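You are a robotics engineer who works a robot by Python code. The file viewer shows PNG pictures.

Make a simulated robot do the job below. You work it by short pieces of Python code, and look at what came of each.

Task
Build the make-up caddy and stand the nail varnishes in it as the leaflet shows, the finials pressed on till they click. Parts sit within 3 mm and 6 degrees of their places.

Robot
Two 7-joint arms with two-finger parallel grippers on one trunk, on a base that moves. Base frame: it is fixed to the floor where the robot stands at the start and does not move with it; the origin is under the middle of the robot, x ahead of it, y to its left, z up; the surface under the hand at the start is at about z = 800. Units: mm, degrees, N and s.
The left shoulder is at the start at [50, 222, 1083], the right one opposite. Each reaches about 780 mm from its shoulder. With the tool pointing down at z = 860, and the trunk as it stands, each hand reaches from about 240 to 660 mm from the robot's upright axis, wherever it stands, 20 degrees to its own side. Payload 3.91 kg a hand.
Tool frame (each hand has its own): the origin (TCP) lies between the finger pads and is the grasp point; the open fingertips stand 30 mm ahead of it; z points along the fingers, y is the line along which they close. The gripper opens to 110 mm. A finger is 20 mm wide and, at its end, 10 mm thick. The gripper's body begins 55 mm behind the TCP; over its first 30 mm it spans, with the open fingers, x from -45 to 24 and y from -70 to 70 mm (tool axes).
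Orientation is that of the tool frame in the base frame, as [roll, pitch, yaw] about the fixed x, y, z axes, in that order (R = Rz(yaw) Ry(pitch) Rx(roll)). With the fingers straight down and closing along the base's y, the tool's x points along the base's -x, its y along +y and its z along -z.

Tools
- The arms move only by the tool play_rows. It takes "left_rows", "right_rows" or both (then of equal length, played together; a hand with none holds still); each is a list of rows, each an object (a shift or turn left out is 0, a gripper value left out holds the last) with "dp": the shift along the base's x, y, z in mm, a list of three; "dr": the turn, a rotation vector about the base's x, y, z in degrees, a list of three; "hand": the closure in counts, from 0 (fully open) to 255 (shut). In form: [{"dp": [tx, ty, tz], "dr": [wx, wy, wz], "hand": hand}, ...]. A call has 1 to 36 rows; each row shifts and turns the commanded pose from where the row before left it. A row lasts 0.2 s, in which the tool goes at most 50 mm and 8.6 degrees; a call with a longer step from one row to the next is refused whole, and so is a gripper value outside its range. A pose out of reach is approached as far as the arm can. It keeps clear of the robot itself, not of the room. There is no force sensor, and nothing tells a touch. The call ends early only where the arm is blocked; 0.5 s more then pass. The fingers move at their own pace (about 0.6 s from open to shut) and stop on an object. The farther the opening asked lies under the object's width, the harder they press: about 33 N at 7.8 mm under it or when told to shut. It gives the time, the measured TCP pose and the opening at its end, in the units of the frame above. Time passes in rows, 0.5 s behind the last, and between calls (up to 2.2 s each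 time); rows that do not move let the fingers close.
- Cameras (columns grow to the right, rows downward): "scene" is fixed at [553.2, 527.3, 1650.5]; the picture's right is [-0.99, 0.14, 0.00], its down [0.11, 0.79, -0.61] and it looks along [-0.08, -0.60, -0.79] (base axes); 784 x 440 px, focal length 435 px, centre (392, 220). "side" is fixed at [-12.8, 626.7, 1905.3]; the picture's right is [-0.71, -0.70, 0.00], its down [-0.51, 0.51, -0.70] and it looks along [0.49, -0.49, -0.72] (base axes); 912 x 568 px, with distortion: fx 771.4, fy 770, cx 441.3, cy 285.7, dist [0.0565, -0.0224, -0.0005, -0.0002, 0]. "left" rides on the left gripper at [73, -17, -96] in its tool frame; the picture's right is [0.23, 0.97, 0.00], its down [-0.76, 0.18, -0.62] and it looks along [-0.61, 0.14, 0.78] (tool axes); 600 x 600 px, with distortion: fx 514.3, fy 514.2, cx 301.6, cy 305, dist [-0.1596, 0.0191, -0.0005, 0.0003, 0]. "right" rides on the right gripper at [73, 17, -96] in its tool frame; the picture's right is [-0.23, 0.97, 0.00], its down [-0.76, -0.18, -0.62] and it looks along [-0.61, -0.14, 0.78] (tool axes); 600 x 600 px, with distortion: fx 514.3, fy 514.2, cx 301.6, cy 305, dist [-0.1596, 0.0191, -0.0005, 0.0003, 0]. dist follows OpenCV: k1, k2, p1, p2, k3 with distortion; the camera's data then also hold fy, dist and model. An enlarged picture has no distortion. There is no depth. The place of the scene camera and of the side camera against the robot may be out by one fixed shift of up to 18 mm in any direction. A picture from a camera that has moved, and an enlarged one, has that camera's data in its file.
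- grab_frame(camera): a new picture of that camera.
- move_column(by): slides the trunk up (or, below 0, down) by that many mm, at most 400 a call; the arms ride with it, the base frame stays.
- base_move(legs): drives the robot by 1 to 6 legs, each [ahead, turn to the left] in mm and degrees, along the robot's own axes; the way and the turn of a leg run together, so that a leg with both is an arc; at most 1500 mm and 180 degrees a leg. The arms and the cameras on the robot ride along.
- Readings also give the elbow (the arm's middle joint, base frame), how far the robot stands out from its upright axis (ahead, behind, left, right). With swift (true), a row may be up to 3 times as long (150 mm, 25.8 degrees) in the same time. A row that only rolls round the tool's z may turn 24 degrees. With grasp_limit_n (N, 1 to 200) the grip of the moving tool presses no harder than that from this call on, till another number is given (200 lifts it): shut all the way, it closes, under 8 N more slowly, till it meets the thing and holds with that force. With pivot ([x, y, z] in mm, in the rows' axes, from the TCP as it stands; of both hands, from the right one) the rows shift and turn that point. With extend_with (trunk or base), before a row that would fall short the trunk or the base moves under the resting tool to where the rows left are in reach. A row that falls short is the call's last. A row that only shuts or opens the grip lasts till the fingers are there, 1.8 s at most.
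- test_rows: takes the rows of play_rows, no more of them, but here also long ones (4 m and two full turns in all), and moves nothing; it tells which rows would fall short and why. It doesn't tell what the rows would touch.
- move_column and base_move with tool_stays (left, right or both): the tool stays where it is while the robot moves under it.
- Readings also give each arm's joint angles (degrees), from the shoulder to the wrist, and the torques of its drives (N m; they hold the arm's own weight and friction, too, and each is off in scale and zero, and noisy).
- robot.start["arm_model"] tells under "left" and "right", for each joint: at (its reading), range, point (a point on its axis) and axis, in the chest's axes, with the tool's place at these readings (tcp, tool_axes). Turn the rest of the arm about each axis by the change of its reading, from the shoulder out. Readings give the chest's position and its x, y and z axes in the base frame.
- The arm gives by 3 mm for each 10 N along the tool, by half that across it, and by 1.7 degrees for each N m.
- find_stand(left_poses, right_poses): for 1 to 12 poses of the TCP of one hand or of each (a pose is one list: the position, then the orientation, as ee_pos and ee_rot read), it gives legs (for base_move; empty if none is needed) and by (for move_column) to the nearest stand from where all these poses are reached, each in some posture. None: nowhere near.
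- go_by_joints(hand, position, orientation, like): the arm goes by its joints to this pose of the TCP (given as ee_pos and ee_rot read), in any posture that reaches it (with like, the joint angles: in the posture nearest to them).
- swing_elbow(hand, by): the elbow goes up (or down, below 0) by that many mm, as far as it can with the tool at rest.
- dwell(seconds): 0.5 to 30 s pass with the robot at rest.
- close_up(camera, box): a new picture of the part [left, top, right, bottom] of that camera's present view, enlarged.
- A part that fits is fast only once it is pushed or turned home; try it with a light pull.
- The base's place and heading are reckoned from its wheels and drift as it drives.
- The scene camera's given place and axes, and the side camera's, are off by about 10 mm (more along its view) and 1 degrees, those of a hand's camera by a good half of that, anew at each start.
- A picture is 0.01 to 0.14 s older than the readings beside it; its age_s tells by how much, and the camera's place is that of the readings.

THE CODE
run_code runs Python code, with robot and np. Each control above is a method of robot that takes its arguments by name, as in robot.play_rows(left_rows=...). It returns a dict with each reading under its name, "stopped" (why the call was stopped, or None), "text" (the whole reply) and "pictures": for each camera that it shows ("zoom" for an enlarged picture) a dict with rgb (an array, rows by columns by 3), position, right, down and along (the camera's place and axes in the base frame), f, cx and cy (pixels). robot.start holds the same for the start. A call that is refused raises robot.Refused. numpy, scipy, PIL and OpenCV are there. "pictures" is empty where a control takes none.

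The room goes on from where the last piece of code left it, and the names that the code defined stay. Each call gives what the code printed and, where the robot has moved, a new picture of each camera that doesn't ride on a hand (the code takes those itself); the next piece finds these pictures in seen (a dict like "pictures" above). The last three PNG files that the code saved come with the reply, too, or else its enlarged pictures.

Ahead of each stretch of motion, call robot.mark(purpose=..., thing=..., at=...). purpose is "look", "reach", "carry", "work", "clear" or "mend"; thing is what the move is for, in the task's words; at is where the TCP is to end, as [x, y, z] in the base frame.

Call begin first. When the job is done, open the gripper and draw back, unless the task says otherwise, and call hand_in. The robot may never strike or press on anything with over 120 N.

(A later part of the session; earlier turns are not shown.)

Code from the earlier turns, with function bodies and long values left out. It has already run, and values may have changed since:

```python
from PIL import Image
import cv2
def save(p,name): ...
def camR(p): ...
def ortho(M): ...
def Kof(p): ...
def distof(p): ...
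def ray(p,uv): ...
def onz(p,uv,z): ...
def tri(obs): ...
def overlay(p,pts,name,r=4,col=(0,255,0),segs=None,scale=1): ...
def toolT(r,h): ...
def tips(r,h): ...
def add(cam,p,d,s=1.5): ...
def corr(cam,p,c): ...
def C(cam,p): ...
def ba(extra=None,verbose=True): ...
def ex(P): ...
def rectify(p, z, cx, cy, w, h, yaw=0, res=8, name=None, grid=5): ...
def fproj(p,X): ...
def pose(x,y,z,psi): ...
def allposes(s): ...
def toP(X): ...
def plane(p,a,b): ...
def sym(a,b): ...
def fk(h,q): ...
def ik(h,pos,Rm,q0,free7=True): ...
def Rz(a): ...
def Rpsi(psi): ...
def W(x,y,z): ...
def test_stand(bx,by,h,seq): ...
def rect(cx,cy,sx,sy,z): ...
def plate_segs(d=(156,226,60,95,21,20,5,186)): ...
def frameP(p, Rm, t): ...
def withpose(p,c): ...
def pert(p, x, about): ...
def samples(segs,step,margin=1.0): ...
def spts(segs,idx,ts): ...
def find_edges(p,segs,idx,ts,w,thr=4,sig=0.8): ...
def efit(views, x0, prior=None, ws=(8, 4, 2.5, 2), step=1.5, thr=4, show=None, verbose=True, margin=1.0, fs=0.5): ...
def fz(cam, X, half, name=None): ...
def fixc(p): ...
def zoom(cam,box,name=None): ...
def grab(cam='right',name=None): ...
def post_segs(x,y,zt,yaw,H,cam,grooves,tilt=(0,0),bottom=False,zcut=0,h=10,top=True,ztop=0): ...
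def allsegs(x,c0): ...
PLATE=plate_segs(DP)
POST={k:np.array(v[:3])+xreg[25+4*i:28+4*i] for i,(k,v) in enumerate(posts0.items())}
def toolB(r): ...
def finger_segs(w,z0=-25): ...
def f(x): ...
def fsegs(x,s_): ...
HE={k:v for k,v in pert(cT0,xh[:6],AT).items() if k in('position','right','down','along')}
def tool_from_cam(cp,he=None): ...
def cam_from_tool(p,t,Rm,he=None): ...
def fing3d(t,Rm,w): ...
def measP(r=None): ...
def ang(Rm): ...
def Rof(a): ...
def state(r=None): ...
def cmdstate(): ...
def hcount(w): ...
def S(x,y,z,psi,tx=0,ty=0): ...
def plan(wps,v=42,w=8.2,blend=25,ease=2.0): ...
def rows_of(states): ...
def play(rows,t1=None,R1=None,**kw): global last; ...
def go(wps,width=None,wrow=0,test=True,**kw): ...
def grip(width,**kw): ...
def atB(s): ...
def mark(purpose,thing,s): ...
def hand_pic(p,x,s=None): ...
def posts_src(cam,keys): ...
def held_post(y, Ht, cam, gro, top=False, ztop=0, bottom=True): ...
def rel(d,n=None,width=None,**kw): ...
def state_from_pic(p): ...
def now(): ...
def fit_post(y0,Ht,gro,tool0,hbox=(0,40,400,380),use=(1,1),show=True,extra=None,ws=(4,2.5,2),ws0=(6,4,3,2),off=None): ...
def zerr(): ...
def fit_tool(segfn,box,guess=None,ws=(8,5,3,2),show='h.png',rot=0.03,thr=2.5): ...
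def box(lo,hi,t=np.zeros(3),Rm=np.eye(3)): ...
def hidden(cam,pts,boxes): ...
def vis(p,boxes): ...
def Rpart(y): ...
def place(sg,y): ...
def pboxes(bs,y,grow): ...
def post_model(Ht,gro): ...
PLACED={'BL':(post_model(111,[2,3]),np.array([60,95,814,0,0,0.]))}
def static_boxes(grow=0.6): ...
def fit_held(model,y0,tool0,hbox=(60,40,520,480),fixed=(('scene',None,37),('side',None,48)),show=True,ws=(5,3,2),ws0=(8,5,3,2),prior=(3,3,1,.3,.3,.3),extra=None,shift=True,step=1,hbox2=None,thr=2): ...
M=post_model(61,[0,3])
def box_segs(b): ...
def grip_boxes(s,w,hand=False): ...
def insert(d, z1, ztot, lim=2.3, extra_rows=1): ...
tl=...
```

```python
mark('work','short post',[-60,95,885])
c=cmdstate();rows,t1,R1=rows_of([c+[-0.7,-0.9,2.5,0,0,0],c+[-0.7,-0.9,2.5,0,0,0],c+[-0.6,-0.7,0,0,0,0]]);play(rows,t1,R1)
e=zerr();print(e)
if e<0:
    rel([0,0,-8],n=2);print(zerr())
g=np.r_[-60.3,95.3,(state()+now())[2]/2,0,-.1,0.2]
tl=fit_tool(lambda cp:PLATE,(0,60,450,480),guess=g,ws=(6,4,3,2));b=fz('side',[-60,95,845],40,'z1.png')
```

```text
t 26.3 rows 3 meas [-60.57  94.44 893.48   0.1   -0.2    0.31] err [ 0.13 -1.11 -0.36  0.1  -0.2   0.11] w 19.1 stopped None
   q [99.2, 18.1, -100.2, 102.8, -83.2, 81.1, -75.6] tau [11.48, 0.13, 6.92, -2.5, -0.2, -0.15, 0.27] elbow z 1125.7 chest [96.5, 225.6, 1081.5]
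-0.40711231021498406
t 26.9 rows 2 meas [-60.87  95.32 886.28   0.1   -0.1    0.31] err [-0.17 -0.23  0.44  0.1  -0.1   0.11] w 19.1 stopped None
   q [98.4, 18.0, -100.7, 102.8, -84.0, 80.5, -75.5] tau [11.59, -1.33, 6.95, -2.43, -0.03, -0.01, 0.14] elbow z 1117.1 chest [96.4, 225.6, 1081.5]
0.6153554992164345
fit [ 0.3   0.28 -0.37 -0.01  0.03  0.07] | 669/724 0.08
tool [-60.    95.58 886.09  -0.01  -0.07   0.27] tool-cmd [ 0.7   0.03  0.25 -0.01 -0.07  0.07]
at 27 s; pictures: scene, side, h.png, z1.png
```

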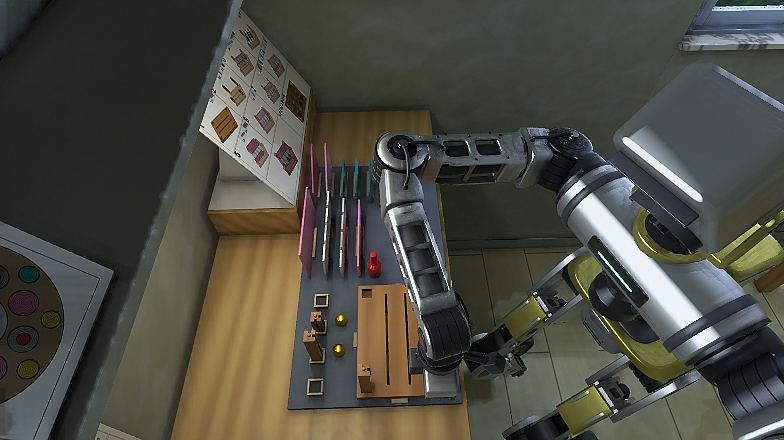

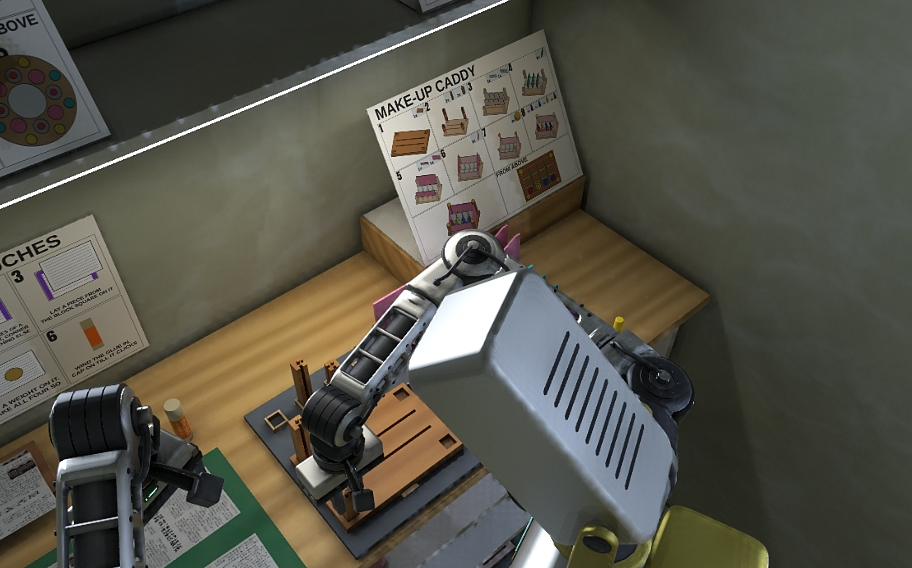

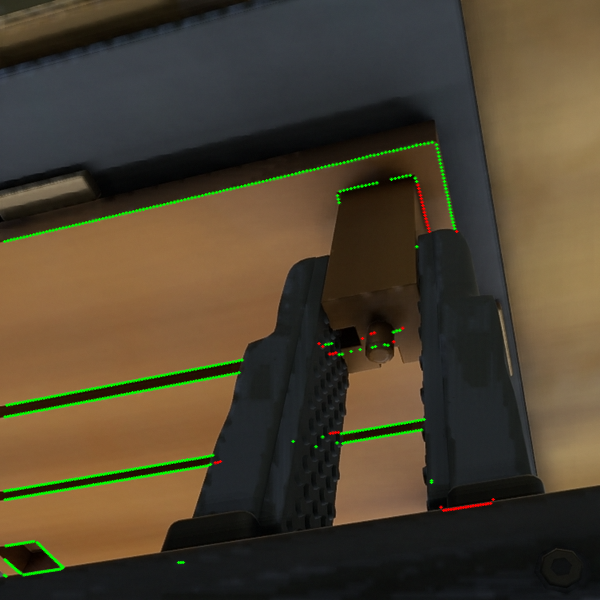

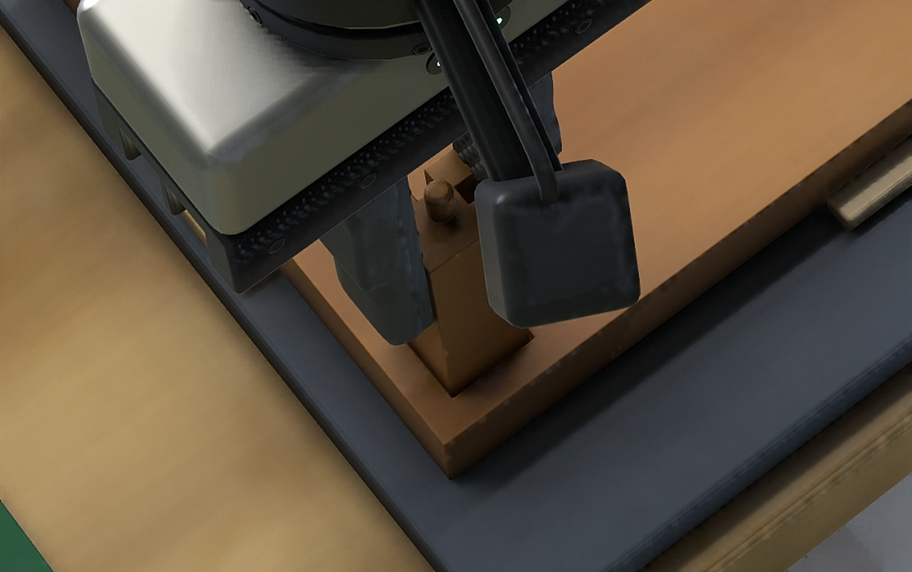

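```python
PLACED['FL']=(post_model(61,[0,3]),np.array([-60,95,814.5,0,0,0.]))
mark('clear','short post',[-60,95,940]);grip(38)
p=POST['P3'];c=cmdstate();mark('reach','tall post',[p[0],p[1],926])
go([S(c[0],c[1],935,0),S(-10,60,988,0),S(p[0]-.5,p[1],988,0),S(p[0]-.5,p[1],967,0)],blend=25)
def guess(): return np.r_[(state()+now())[:3]/2+[0.7,1.2,0],cmdstate()[3:]]
tl=fit_tool(lambda cp:posts_src(cp,['P2','P3']),(30,20,380,330),guess=guess())
```

```text
t 27.4 rows 1 meas [-60.37  94.46 884.78   0.1   -0.1    0.31] err [ 0.33 -1.09 -1.06  0.1  -0.1   0.11] w 38.2 stopped None
   q [98.3, 18.0, -100.8, 102.8, -84.1, 80.4, -75.4] tau [11.82, -1.06, 7.5, -1.99, -0.1, 0.0, 0.17] elbow z 1120.3 chest [96.5, 225.6, 1081.5]
t 29.8 rows 9 meas [152.19  31.03 965.08  -0.1   -0.     0.01] err [-2.14 -1.08 -1.92 -0.1  -0.    0.01] w 38.2 stopped None
   q [100.8, 22.6, -96.1, 61.6, -80.3, 93.2, -119.8] tau [14.19, -1.54, 6.58, -2.34, 0.01, 0.08, 0.22] elbow z 1134.6 chest [97.3, 226.0, 1084.5]
fit [-0.75 -1.16  0.39  0.02  0.02 -0.06] | 548/576 0.17
tool [153.31  30.2  965.8    0.02   0.02  -0.06] tool-cmd [-1.02 -1.9  -1.2   0.02  0.02 -0.06]
at 30 s; pictures: scene, side, h.png
```

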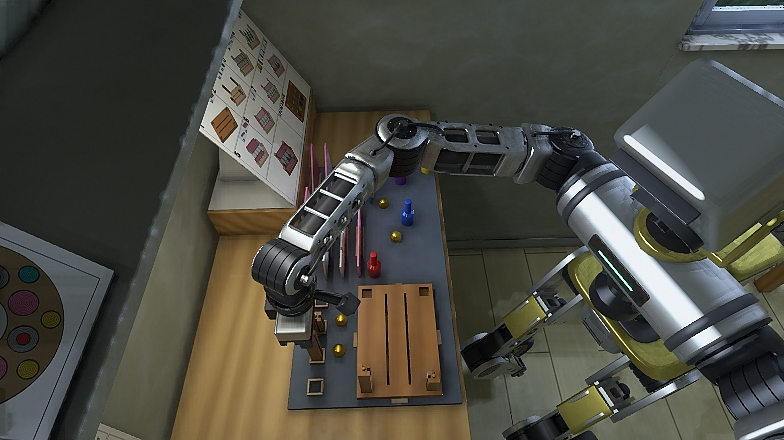

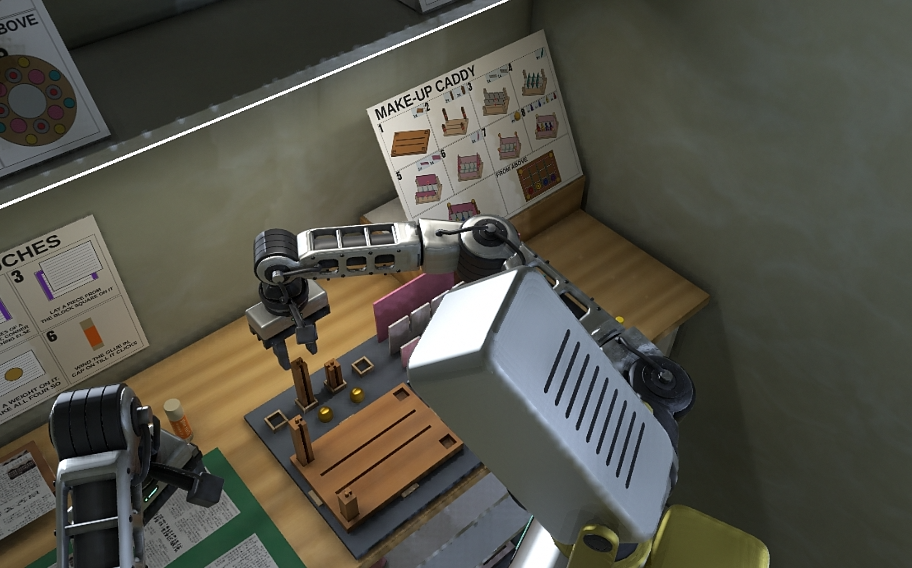

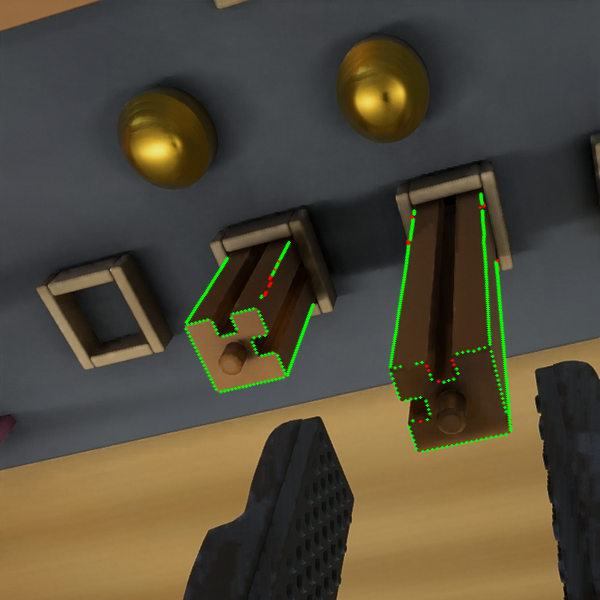

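```python
rel(np.r_[p[:2],926]-tl[:3],v=25);grip(0)
GO=116.4
c=cmdstate();mark('carry','tall post',[60,-95,814+GO])
go([S(c[0],c[1],978,0),S(105,15,978,-25),S(60,-95,975,-90),S(59.5,-95,825+10+GO,-90)],blend=20)
g=guess();M=post_model(111,[2,1])
y,tl=fit_held(M,[g[0],g[1],g[2]-GO,0,0,0],g,hbox=(0,20,400,380))
```

```text
t 30.7 rows 3 meas [155.72  33.72 925.08  -0.1    0.1    0.01] err [-0.12 -0.29 -2.11 -0.1   0.1   0.01] w 38.2 stopped None
   q [97.0, 22.3, -97.1, 61.8, -82.2, 89.2, -119.6] tau [15.2, -0.8, 6.1, -2.39, -0.1, -0.04, 0.21] elbow z 1117.9 chest [97.4, 226.0, 1084.5]
t 31.3 rows 1 meas [154.71  32.81 926.38  -0.1   -0.     0.01] err [-1.13 -1.2  -0.81 -0.1  -0.    0.01] w 19.4 stopped None
   q [97.0, 22.3, -97.1, 61.8, -82.2, 89.3, -119.6] tau [14.54, -1.46, 6.53, -2.13, -0.08, -0.03, 0.18] elbow z 1117.5 chest [97.4, 226.0, 1084.5]
t 34.6 rows 14 meas [ 58.8  -98.05 949.78   0.1    0.   -89.79] err [-0.7  -3.05 -1.62  0.1   0.    0.21] w 19.4 stopped None
   q [108.8, 53.5, -103.2, 106.0, -78.8, 88.8, -17.8] tau [10.12, -3.18, 6.8, -2.95, -0.14, -0.06, 0.19] elbow z 1139.1 chest [97.6, 224.8, 1081.5]
fit [ 1.19  0.4  -0.34  0.1  -0.1   0.15] | 633/633 0.07
fit [ 59.72 -95.26 832.96   0.06   0.17   0.32   1.16   0.46  -0.32   0.08  -0.11   0.15] | 280/287 0.18 205/285 0.26 204/260 0.45 651/651 0.07
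part [ 59.72 -95.26 832.96   0.06   0.17   0.32] tool [ 60.37 -95.75 949.79   0.08  -0.11 -89.85] tool-cmd [ 0.87 -0.75 -1.61  0.08 -0.11  0.15] in tool [  0.33  -0.87 116.83]
at 35 s; pictures: scene, side, h.png, z1.png, z2.png
```

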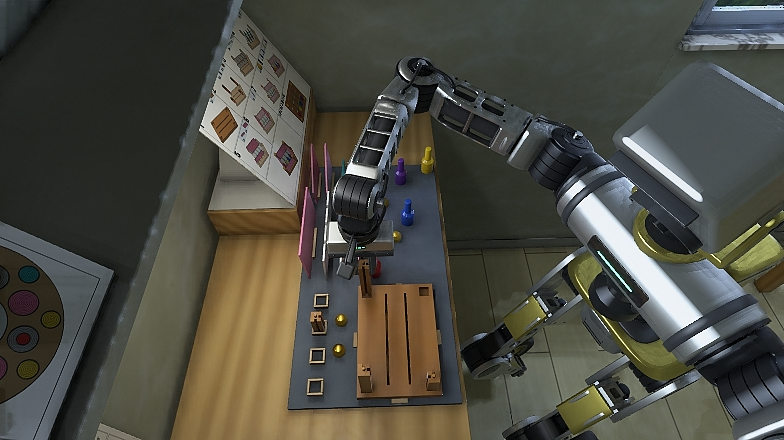

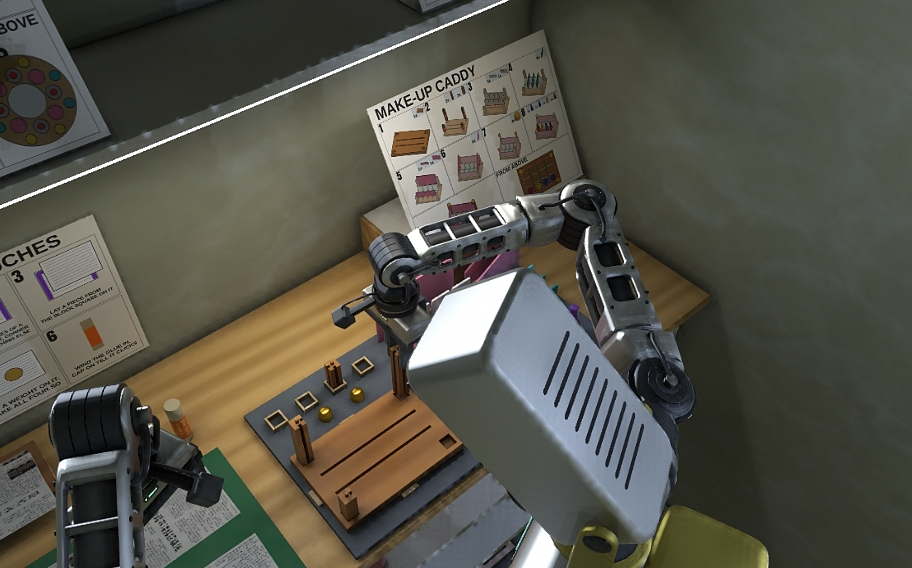

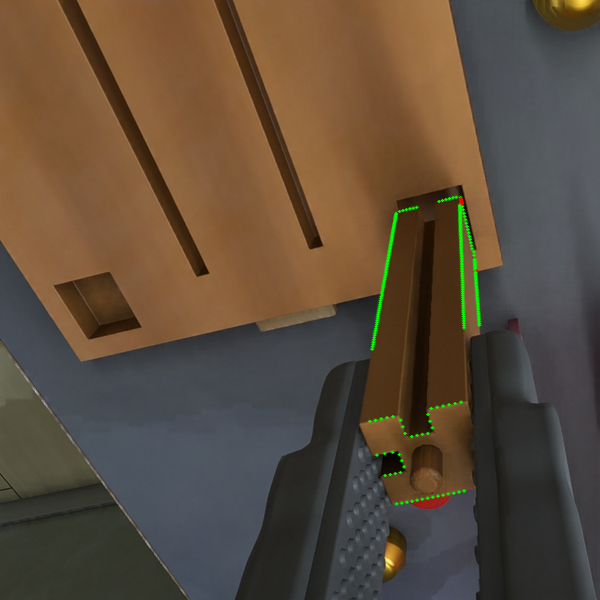

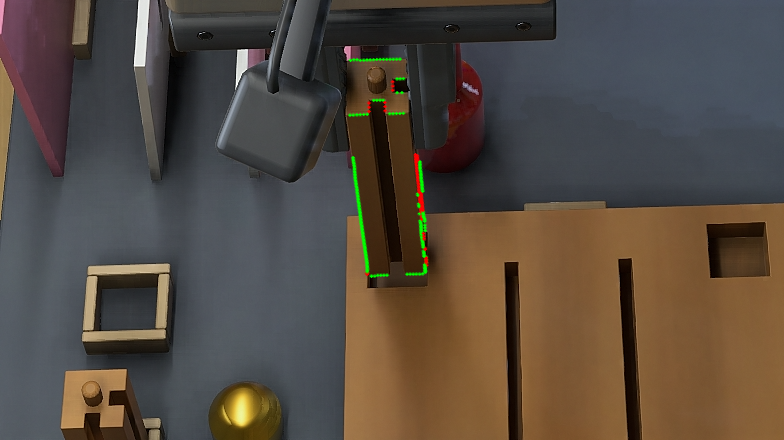

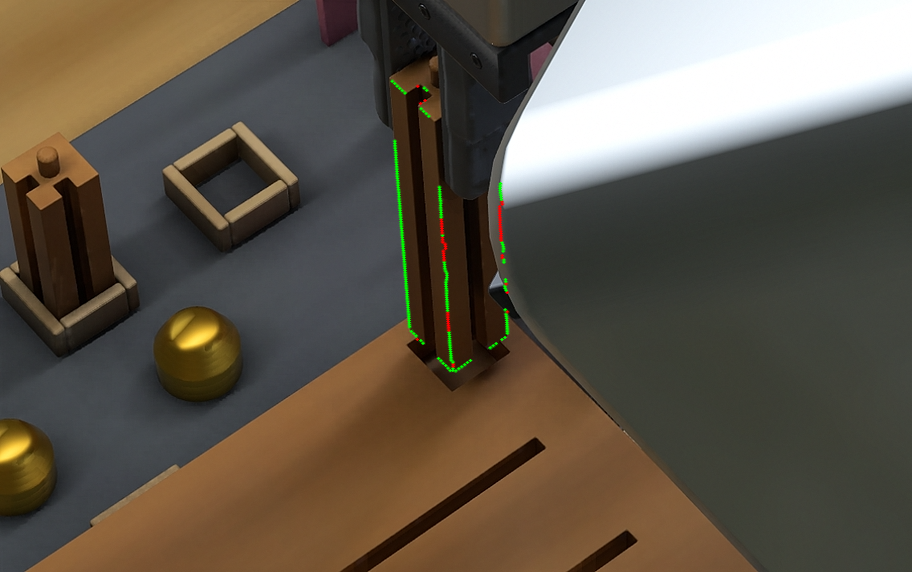

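```python
mark('work','tall post',[60,-95,931])
d=np.array([60-y[0],-95-y[1],-5.5,0,0,-0.2]);rel(d,n=2)
y,tl=fit_held(M,y+d,tl+d,hbox=(0,20,400,380),show=False,ws0=(5,3,2))
d=np.array([60-y[0],-95-y[1]])
if np.abs(d).max()<1:
    h=y[2]-825
    ok=insert(np.r_[d*0.7,0],h+3.5,h+12.3,extra_rows=0)
a=fz('scene',[60,-95,850],37,'z1.png')
```

```text
t 35.3 rows 2 meas [ 60.99 -96.   944.28   0.1    0.1  -90.39] err [ 1.21 -1.26 -1.62  0.1   0.1  -0.19] w 19.4 stopped None
   q [108.2, 53.3, -103.5, 105.7, -79.2, 88.2, -17.3] tau [10.57, -2.83, 7.06, -2.59, -0.11, -0.08, 0.25] elbow z 1138.9 chest [97.7, 224.8, 1081.5]
fit [ 1.37  0.61  0.18 -0.    0.05 -0.34] | 615/615 0.06
fit [ 61.21 -94.47 827.82   0.04   0.26   0.12   1.25   0.5    0.19   0.02   0.01  -0.36] | 285/291 0.12 232/284 0.31 170/253 0.33 615/615 0.06
part [ 61.21 -94.47 827.82   0.04   0.26   0.12] tool [ 61.9  -94.99 944.48   0.1   -0.1  -90.41] tool-cmd [ 2.12 -0.25 -1.42  0.1  -0.1  -0.21] in tool [  0.31  -0.9  116.67]
at 35 s; pictures: scene, side, z1.png
```

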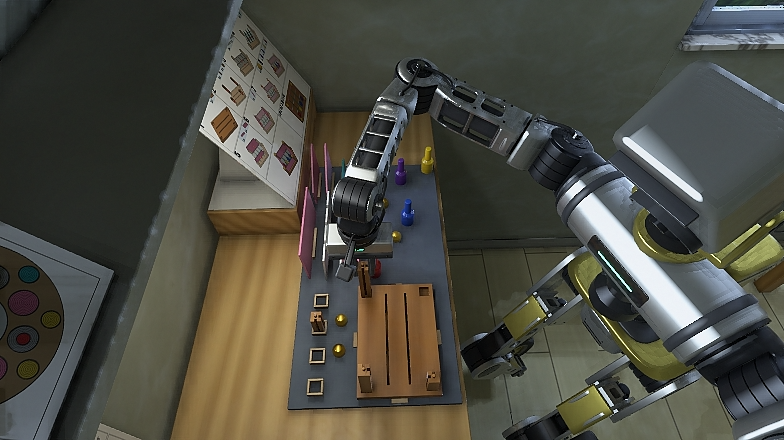

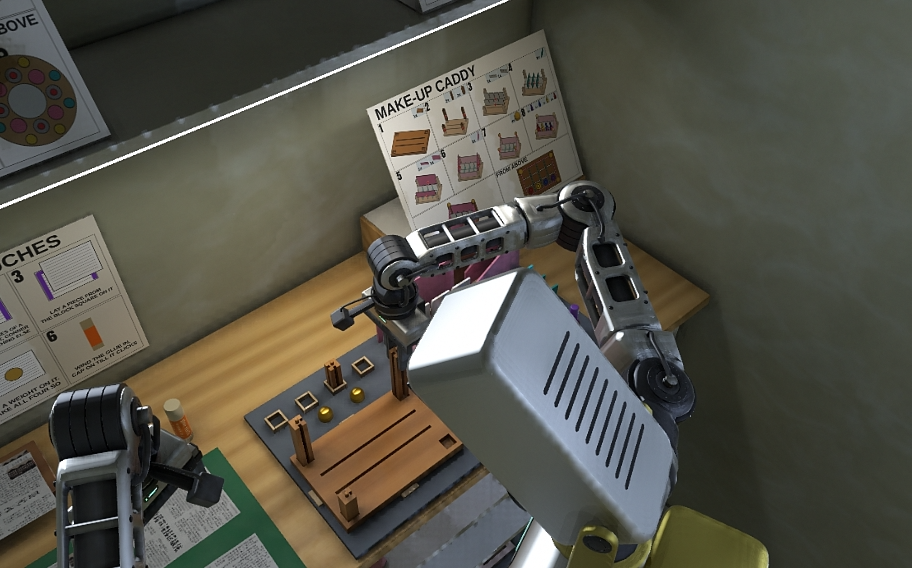

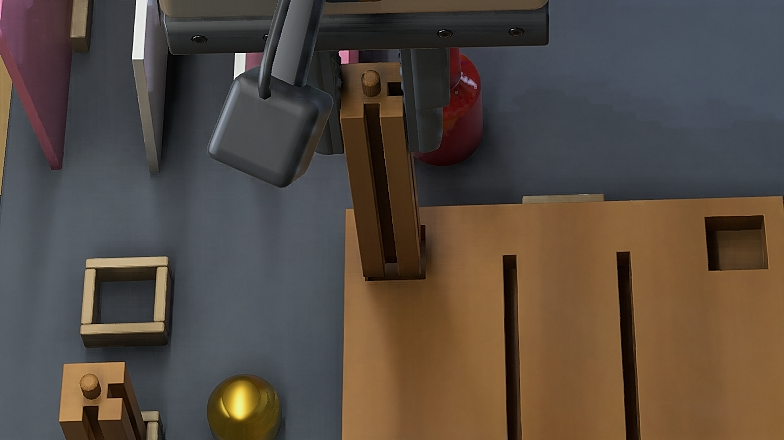

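```python
print(now(),state())
h=y[2]-825
ok=insert([-1.1,-0.45,0],h+3,h+12.3,extra_rows=0,lim=1.8)
a=fz('scene',[60,-95,850],37,'z1.png')
if not ok: y,tl=fit_held(M,[60,-95,825,0,0,0],tl+[-1.1,-.45,-h,0,0,0],hbox=(0,20,400,380),ws0=(5,3,2))
```

```text
[ 60.39 -96.29 943.95   0.18  -0.04 -90.36] [ 60.99 -96.   944.28   0.1    0.1  -90.39]
t 36.2 rows 3 meas [ 58.9  -96.22 938.98  -0.1    0.   -90.39] err [ 0.23 -1.04 -1.1  -0.1   0.   -0.19] w 19.4 stopped None
   q [107.6, 53.3, -103.8, 106.3, -79.9, 87.7, -16.9] tau [10.36, -2.86, 6.84, -2.22, 0.05, -0.22, 0.24] elbow z 1133.6 chest [97.8, 224.8, 1081.5]
held back by 0.28
t 36.9 rows 2 meas [ 59.84 -95.62 930.38  -0.2    0.   -90.39] err [ 1.17 -0.43 -0.4  -0.2   0.   -0.19] w 19.4 stopped None
   q [106.7, 53.3, -104.1, 106.4, -80.7, 86.9, -16.7] tau [9.61, -3.22, 6.6, -2.57, -0.05, -0.39, 0.22] elbow z 1134.9 chest [97.4, 224.7, 1081.6]
held back by 2.24
at 37 s; pictures: scene, side, z1.png
```

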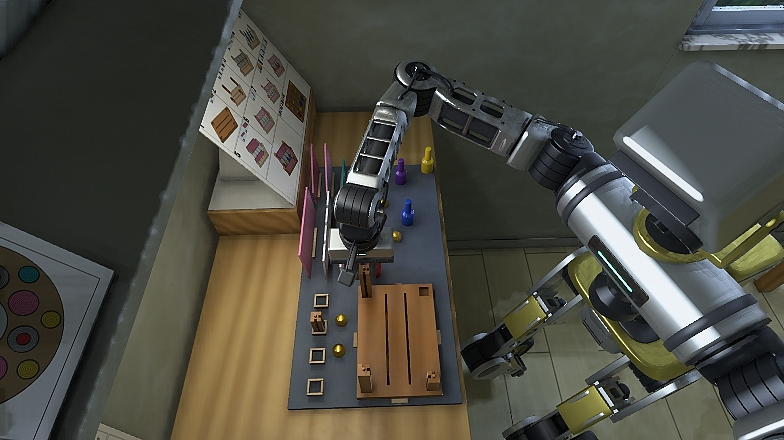

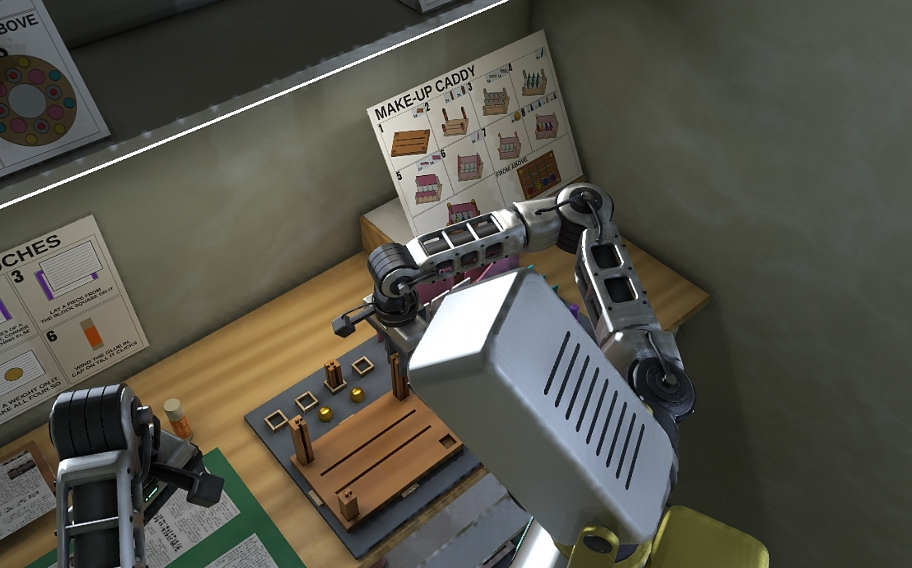

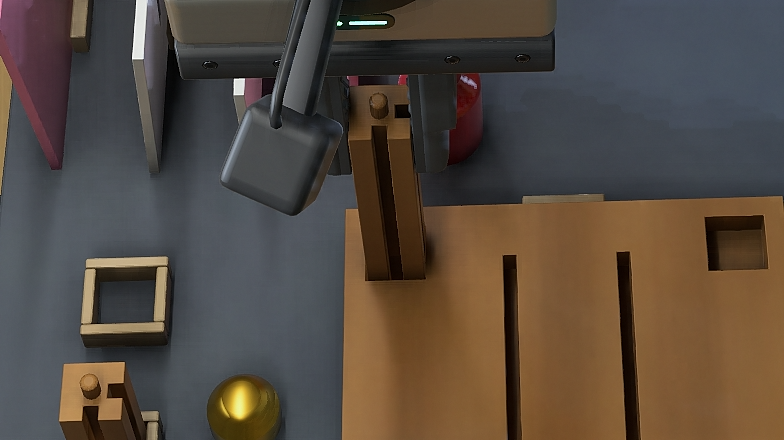

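```python
PLACED['BR']=(post_model(111,[2,1]),np.array([60,-95,814,0,0,0.]))
mark('clear','tall post',[60,-95,975]);grip(38)
p=POST['P2'];c=cmdstate();mark('reach','short post',[p[0],p[1],881])
go([S(c[0],c[1],982,-90),S(p[0],p[1]+.5,975,0),S(p[0],p[1]+.5,919,0)],blend=15)
tl=fit_tool(lambda cp:posts_src(cp,['P2']),(170,60,400,330),guess=guess(),rot=0.01)
```

```text
t 37.5 rows 1 meas [ 59.14 -95.6  930.78  -0.2    0.   -90.29] err [ 0.46 -0.41 -0.   -0.2   0.   -0.09] w 37.5 stopped None
   q [106.6, 53.3, -104.2, 106.4, -80.9, 86.8, -16.7] tau [10.06, -2.05, 6.88, -2.07, -0.07, -0.1, 0.2] elbow z 1134.9 chest [97.6, 224.8, 1081.5]
t 41.0 rows 15 meas [156.73 -27.42 919.08  -0.2   -0.     0.01] err [ 1.87 -1.92  0.08 -0.2  -0.    0.01] w 37.5 stopped None
   q [98.0, 33.5, -98.5, 72.2, -82.4, 88.3, -120.7] tau [13.58, -0.98, 7.34, -2.62, -0.07, -0.01, 0.16] elbow z 1113.2 chest [97.4, 224.6, 1082.6]
fit [-1.25 -0.54 -0.11 -0.08  0.    0.23] | 200/214 0.13
tool [156.25 -27.32 919.34  -0.08   0.     0.23] tool-cmd [ 1.38 -1.81  0.34 -0.08  0.    0.23]
at 41 s; pictures: scene, side, h.png
```

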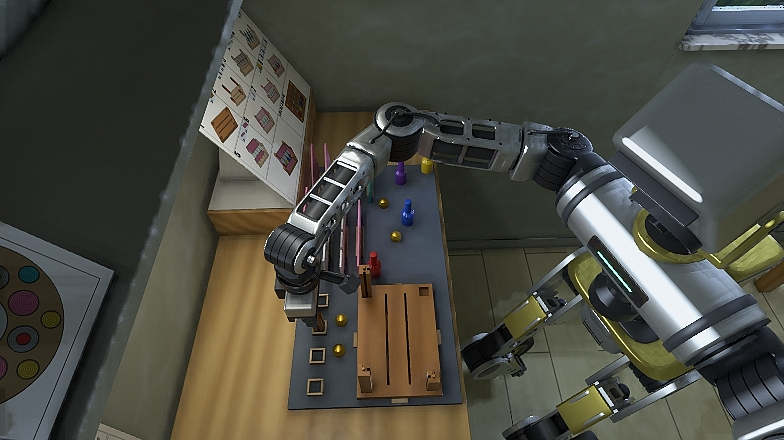

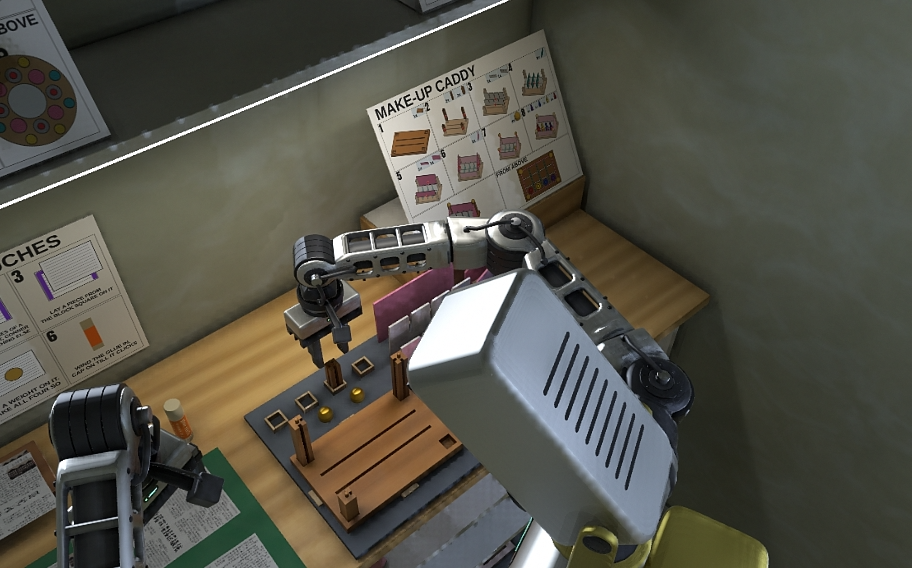

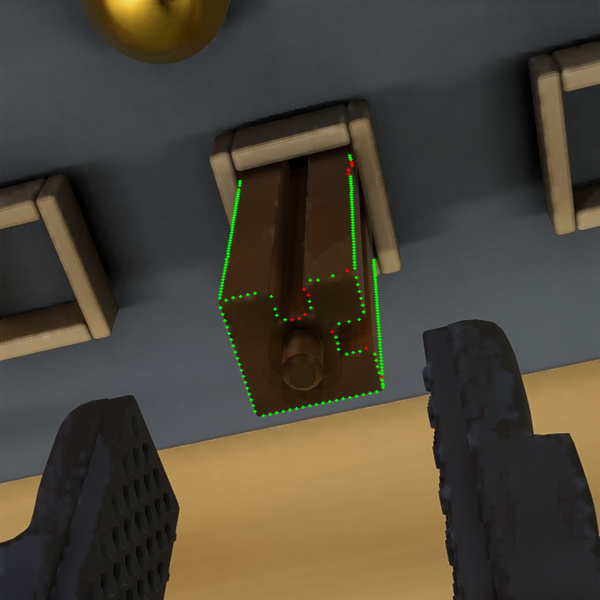

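```python
rel(np.r_[p[:2],881]-tl[:3],v=25);grip(0)
GO=71.3
c=cmdstate();mark('carry','short post',[-60,-95,814+GO])
go([S(c[0],c[1],930,0),S(10,-26,930,-50),S(-61,-94,925,-90),S(-61,-94,825+6+GO,-90)],blend=20)
g=guess();M=post_model(61,[0,1])
y,tl=fit_held(M,[g[0],g[1],g[2]-GO,0,0,0],g,hbox=(150,0,600,450))
```

```text
t 42.0 rows 3 meas [155.05 -25.79 879.58  -0.2    0.1    0.01] err [ 1.57 -1.6  -1.07 -0.2   0.1   0.01] w 37.5 stopped None
   q [95.0, 33.3, -101.2, 72.7, -83.4, 83.2, -120.1] tau [13.83, -1.2, 6.93, -1.9, -0.12, -0.09, 0.21] elbow z 1099.8 chest [97.5, 224.6, 1083.1]
t 42.5 rows 1 meas [153.76 -26.83 880.88  -0.2    0.1    0.01] err [ 0.27 -2.64  0.23 -0.2   0.1   0.01] w 19.2 stopped None
   q [95.0, 33.3, -101.2, 72.7, -83.4, 83.3, -120.1] tau [14.25, -1.28, 6.69, -2.27, -0.07, 0.0, 0.18] elbow z 1102.0 chest [97.4, 224.6, 1083.0]
t 45.8 rows 14 meas [-60.37 -95.31 901.58   0.1    0.4  -89.79] err [ 0.63 -1.31 -0.72  0.1   0.4   0.21] w 19.2 stopped None
   q [104.9, 57.4, -105.1, 132.8, -85.5, 82.7, 5.2] tau [8.76, -2.02, 6.14, -1.83, -0.04, -0.03, 0.09] elbow z 1123.6 chest [97.7, 224.9, 1084.2]
fit [ 0.31  0.21 -0.45  0.01  0.02  0.22] | 418/418 0.15
fit [-60.4  -94.55 830.91  -0.09   0.31  -0.07   0.32  -0.03  -0.46   0.18   0.04   0.2 ] | 121/128 0.36 37/37 0.32 128/130 0.22 439/440 0.17
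part [-60.4  -94.55 830.91  -0.09   0.31  -0.07] tool [-59.88 -94.23 900.9    0.18   0.04 -89.8 ] tool-cmd [ 1.12 -0.23 -1.4   0.18  0.04  0.2 ] in tool [-0.53 -0.47 69.99]
at 46 s; pictures: scene, side, h.png, z1.png, z2.png
```

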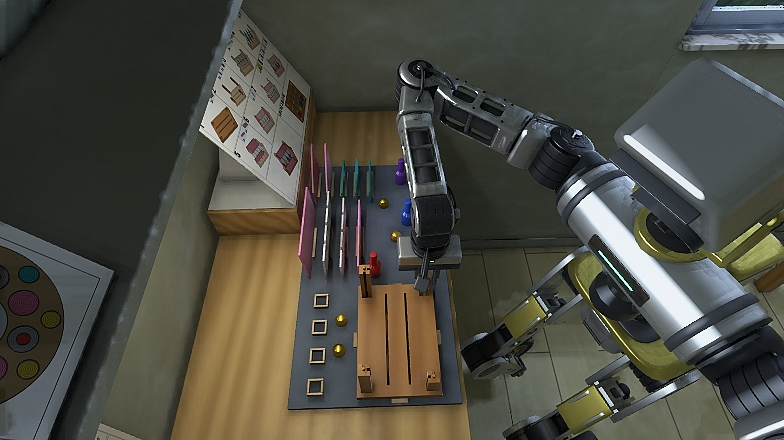

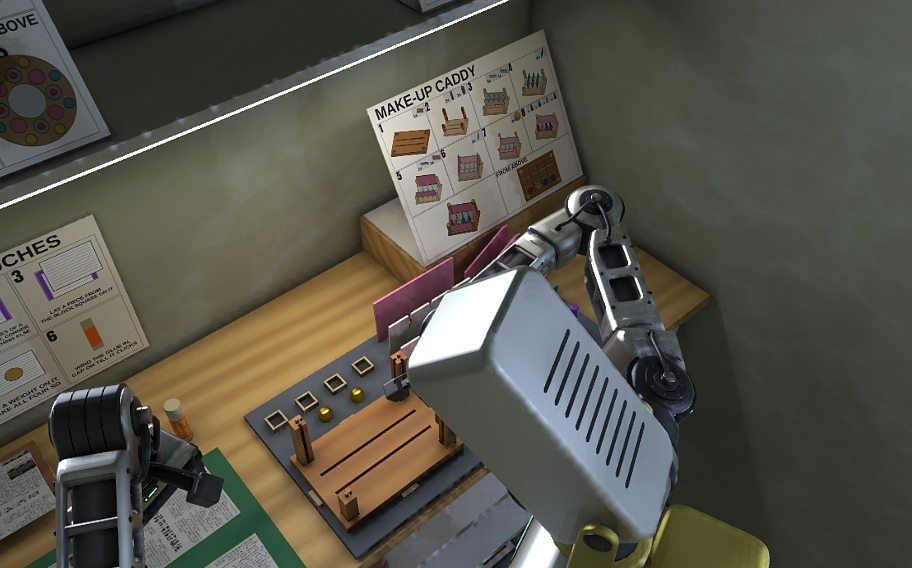

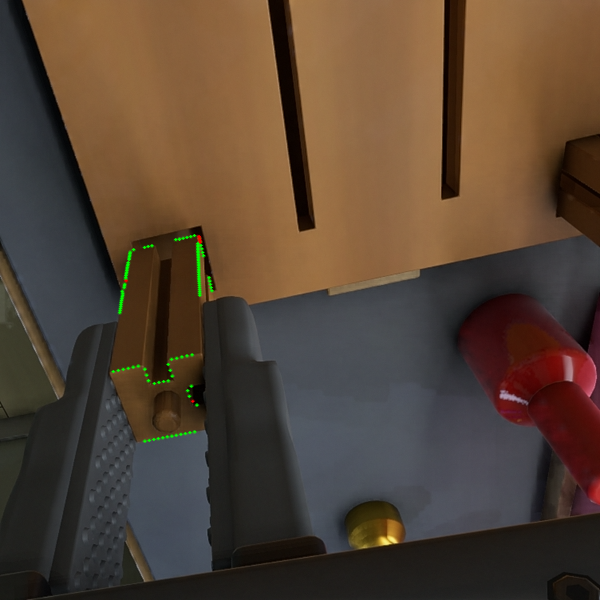

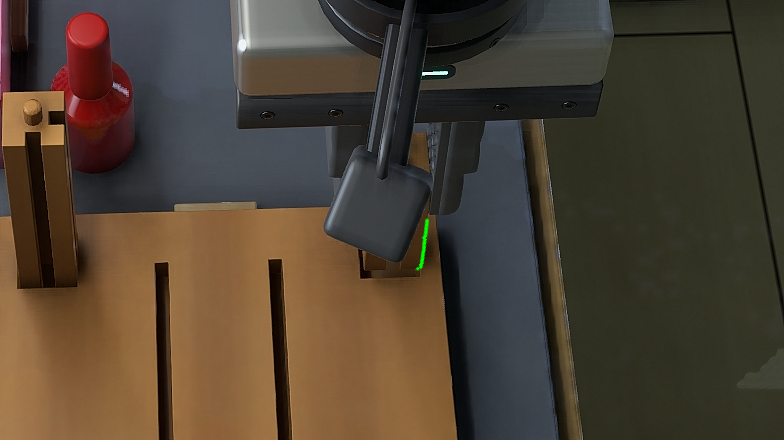

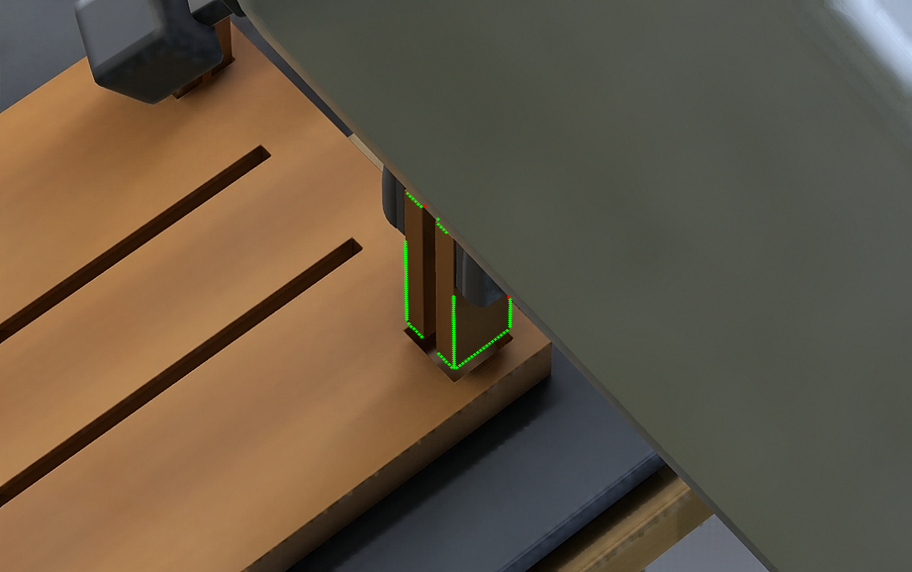

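```python
mark('work','short post',[-60,-95,885])
d=np.array([-60-y[0],-95-y[1],-4.0,0,0,0]);rel(d,n=2)
y,tl=fit_held(M,y+d,tl+d,hbox=(150,0,600,450),show=False,ws0=(5,3,2))
d=np.array([-60-y[0],-95-y[1]]);h=y[2]-825
ok=insert(np.r_[d*0.8,0],h+3,h+12.3,extra_rows=0,lim=1.8)
a=fz('side',[-60,-95,850],45,'z1.png')
if not ok: y,tl=fit_held(M,[-60,-95,825,0,0,0],tl+[d[0],d[1],-h,0,0,0],hbox=(150,0,600,450),ws0=(5,3,2))
```

```text
t 46.5 rows 2 meas [-60.47 -95.33 897.38  -0.     0.4  -89.79] err [ 0.13 -0.88 -0.92 -0.    0.4   0.21] w 19.2 stopped None
   q [104.3, 57.4, -105.4, 132.5, -86.3, 82.3, 4.9] tau [8.37, -2.66, 6.33, -1.78, -0.16, -0.11, 0.21] elbow z 1124.9 chest [97.8, 224.9, 1084.2]
fit [ 1.09  0.56  0.34 -0.2  -0.02  0.06] | 400/401 0.16
fit [-58.92 -94.55 827.86  -0.13   0.51  -0.17   1.14   0.     0.24   0.12  -0.     0.08] | 117/131 0.41 31/37 0.27 126/131 0.25 399/400 0.19
part [-58.92 -94.55 827.86  -0.13   0.51  -0.17] tool [-58.35 -94.68 897.14   0.3    0.04 -89.72] tool-cmd [ 2.25 -0.23 -1.16  0.3   0.04  0.28] in tool [-0.23 -0.53 69.28]
t 47.4 rows 3 meas [-60.42 -96.73 890.68  -0.     0.5  -89.79] err [ 1.04 -1.92 -1.76 -0.    0.5   0.21] w 19.2 stopped None
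   q [103.4, 57.3, -105.9, 132.6, -87.4, 81.7, 5.1] tau [8.6, -2.3, 6.16, -2.26, -0.14, -0.15, 0.15] elbow z 1120.8 chest [97.9, 224.9, 1084.1]
held back by -1.46
t 48.3 rows 2 meas [-60.31 -95.91 884.98  -0.     0.3  -89.79] err [ 1.15 -1.11  1.84 -0.    0.3   0.21] w 19.2 stopped None
   q [102.5, 57.3, -106.4, 132.7, -88.9, 81.1, 5.4] tau [6.89, -1.76, 4.76, -1.73, -0.23, -0.33, 0.14] elbow z 1117.1 chest [97.4, 224.9, 1084.3]
held back by 2.41
at 48 s; pictures: scene, side, z1.png
```

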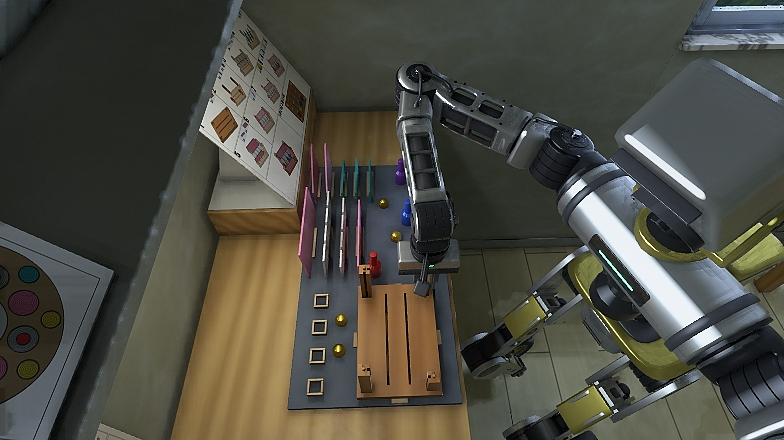

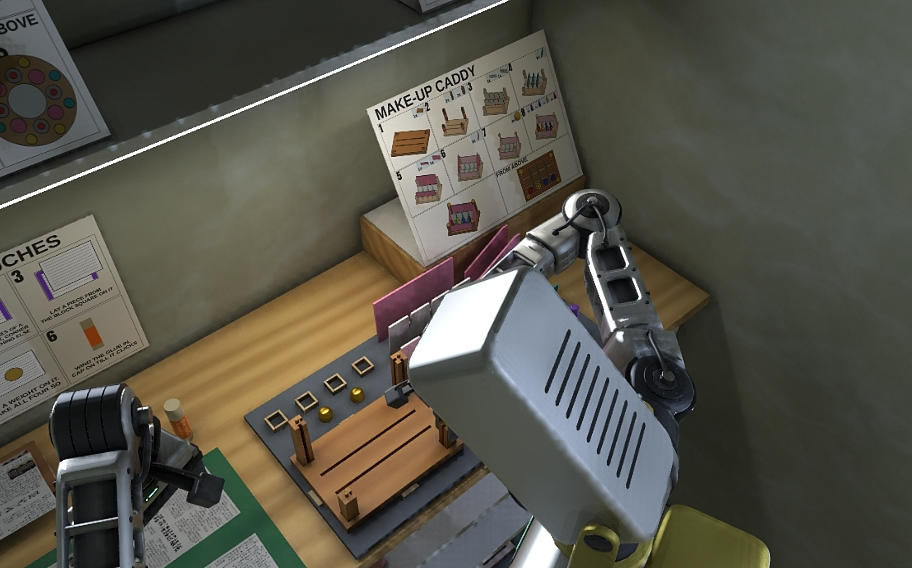

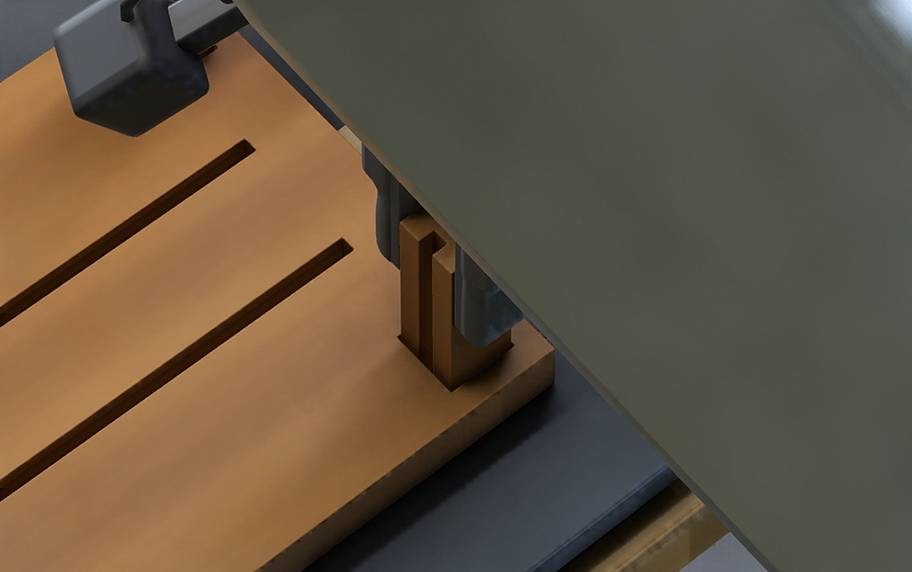

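```python
PLACED['FR']=(post_model(61,[0,1]),np.array([-60,-95,814.5,0,0,0.]))
pa=fz('scene',[135,-228,850],52,'z1.png');pb=fz('scene',[125,-405,850],40,'z2.png');pc=fz('side',[140,-200,860],50,'z3.png')
```

```text
at 48 s; pictures: z1.png, z2.png, z3.png
```

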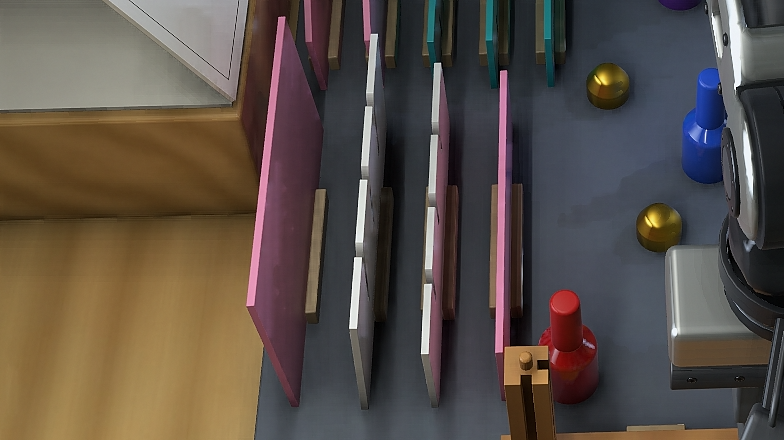

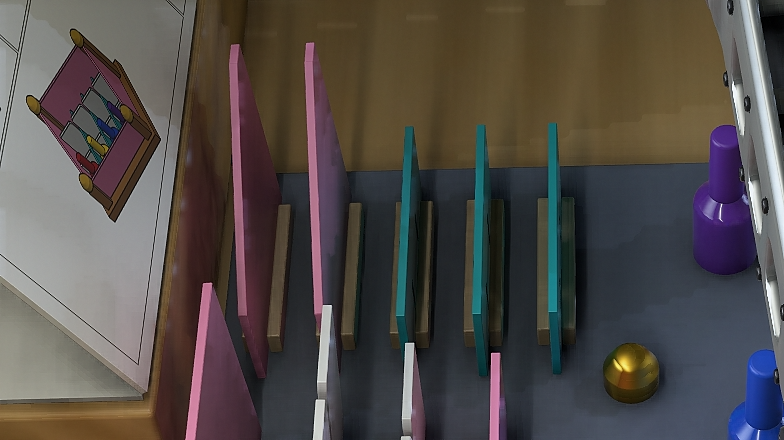

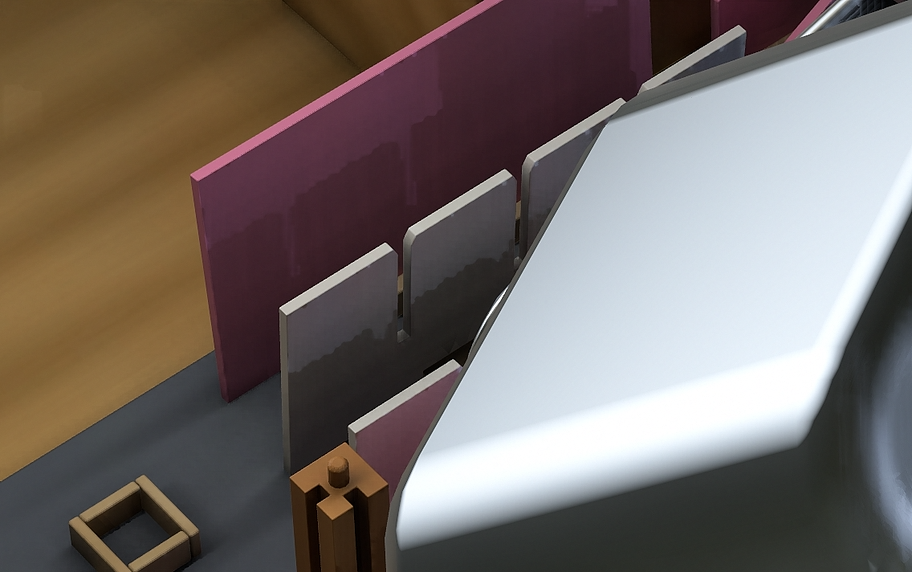

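```python
ZM=809.7
for nm,bot,top,far,sd in [('back',(296,405),(251,305),(282,17),(197,177)),('wtall',(365,408),(353,330),(374,34),(285,312)),('wshort',(435,406),(425,353),(437,63),(353,428))]:
    X,e=tri([(pa,top),(pc,sd)]);print(nm,'bottom',onz(pa,bot,ZM),'top',X,np.round(e,1),'far',onz(pa,far,X[2]))
for z in (850,855,860): print('front',onz(pa,(504,400),ZM),onz(pa,(504,71),z))
print([onz(pa,u,876) for u in [(357,256),(363,178),(368,105)]])
for nm,bot,top,far in [('t1',(558,374),(555,313),(553,124)),('t2',(484,376),(478,314),(482,125)),('t3',(406,377),(401,316),(409,127))]:
    print(nm,onz(pb,bot,ZM),onz(pb,top,850),onz(pb,far,850))
print('s2',onz(pb,(262,378),ZM),onz(pb,(246,317),850),onz(pb,(236,44),906),'s1',onz(pb,(309,43),906))
print('finial',onz(pa,(608,86),820),onz(pa,(660,227),820))
# plan view of the leaflet
lf=zoom('side',[500,140,580,210])
src=np.float32([(265,241),(556,79),(632,338),(346,505)]);dst=np.float32([(30,30),(30+904,30),(30+904,30+624),(30,30+624)])
Image.fromarray(cv2.warpPerspective(lf['rgb'],cv2.getPerspectiveTransform(src,dst),(964,684),flags=cv2.INTER_CUBIC)).save('z1.png')
```

```text
back bottom [ 184.31 -141.44  809.7 ] top [ 190.35 -141.49  908.41] [0.4 0.4] far [ 190.6  -319.43  908.41]
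wtall bottom [ 148.7  -138.51  809.7 ] top [ 144.84 -138.64  888.2 ] [0.6 0.6] far [ 144.69 -323.15  888.2 ]
wshort bottom [ 112.76 -138.47  809.7 ] top [ 112.59 -138.32  864.33] [0.2 0.2] far [ 112.92 -321.38  864.33]
front [  77.33 -140.78  809.7 ] [  77.12 -326.09  850.  ]
front [  77.33 -140.78  809.7 ] [  76.75 -322.04  855.  ]
front [  77.33 -140.78  809.7 ] [  76.38 -317.99  860.  ]
[array([ 147.33, -188.37,  876.  ]), array([ 147.12, -236.45,  876.  ]), array([ 147.23, -284.23,  876.  ])]
t1 [  52.28 -346.16  809.7 ] [  51.86 -347.98  850.  ] [  52.57 -461.82  850.  ]
t2 [  85.37 -346.15  809.7 ] [  85.3  -348.55  850.  ] [  85.4  -462.31  850.  ]
t3 [ 120.24 -346.76  809.7 ] [ 118.7  -348.56  850.  ] [ 119.11 -462.19  850.  ]
s2 [ 184.61 -348.38  809.7 ] [ 185.96 -350.29  850.  ] [ 190.34 -460.81  906.  ] s1 [ 158.07 -460.33  906.  ]
finial [  19.44 -337.3   820.  ] [  -6.76 -238.61  820.  ]
at 48 s; pictures: z1.png
```

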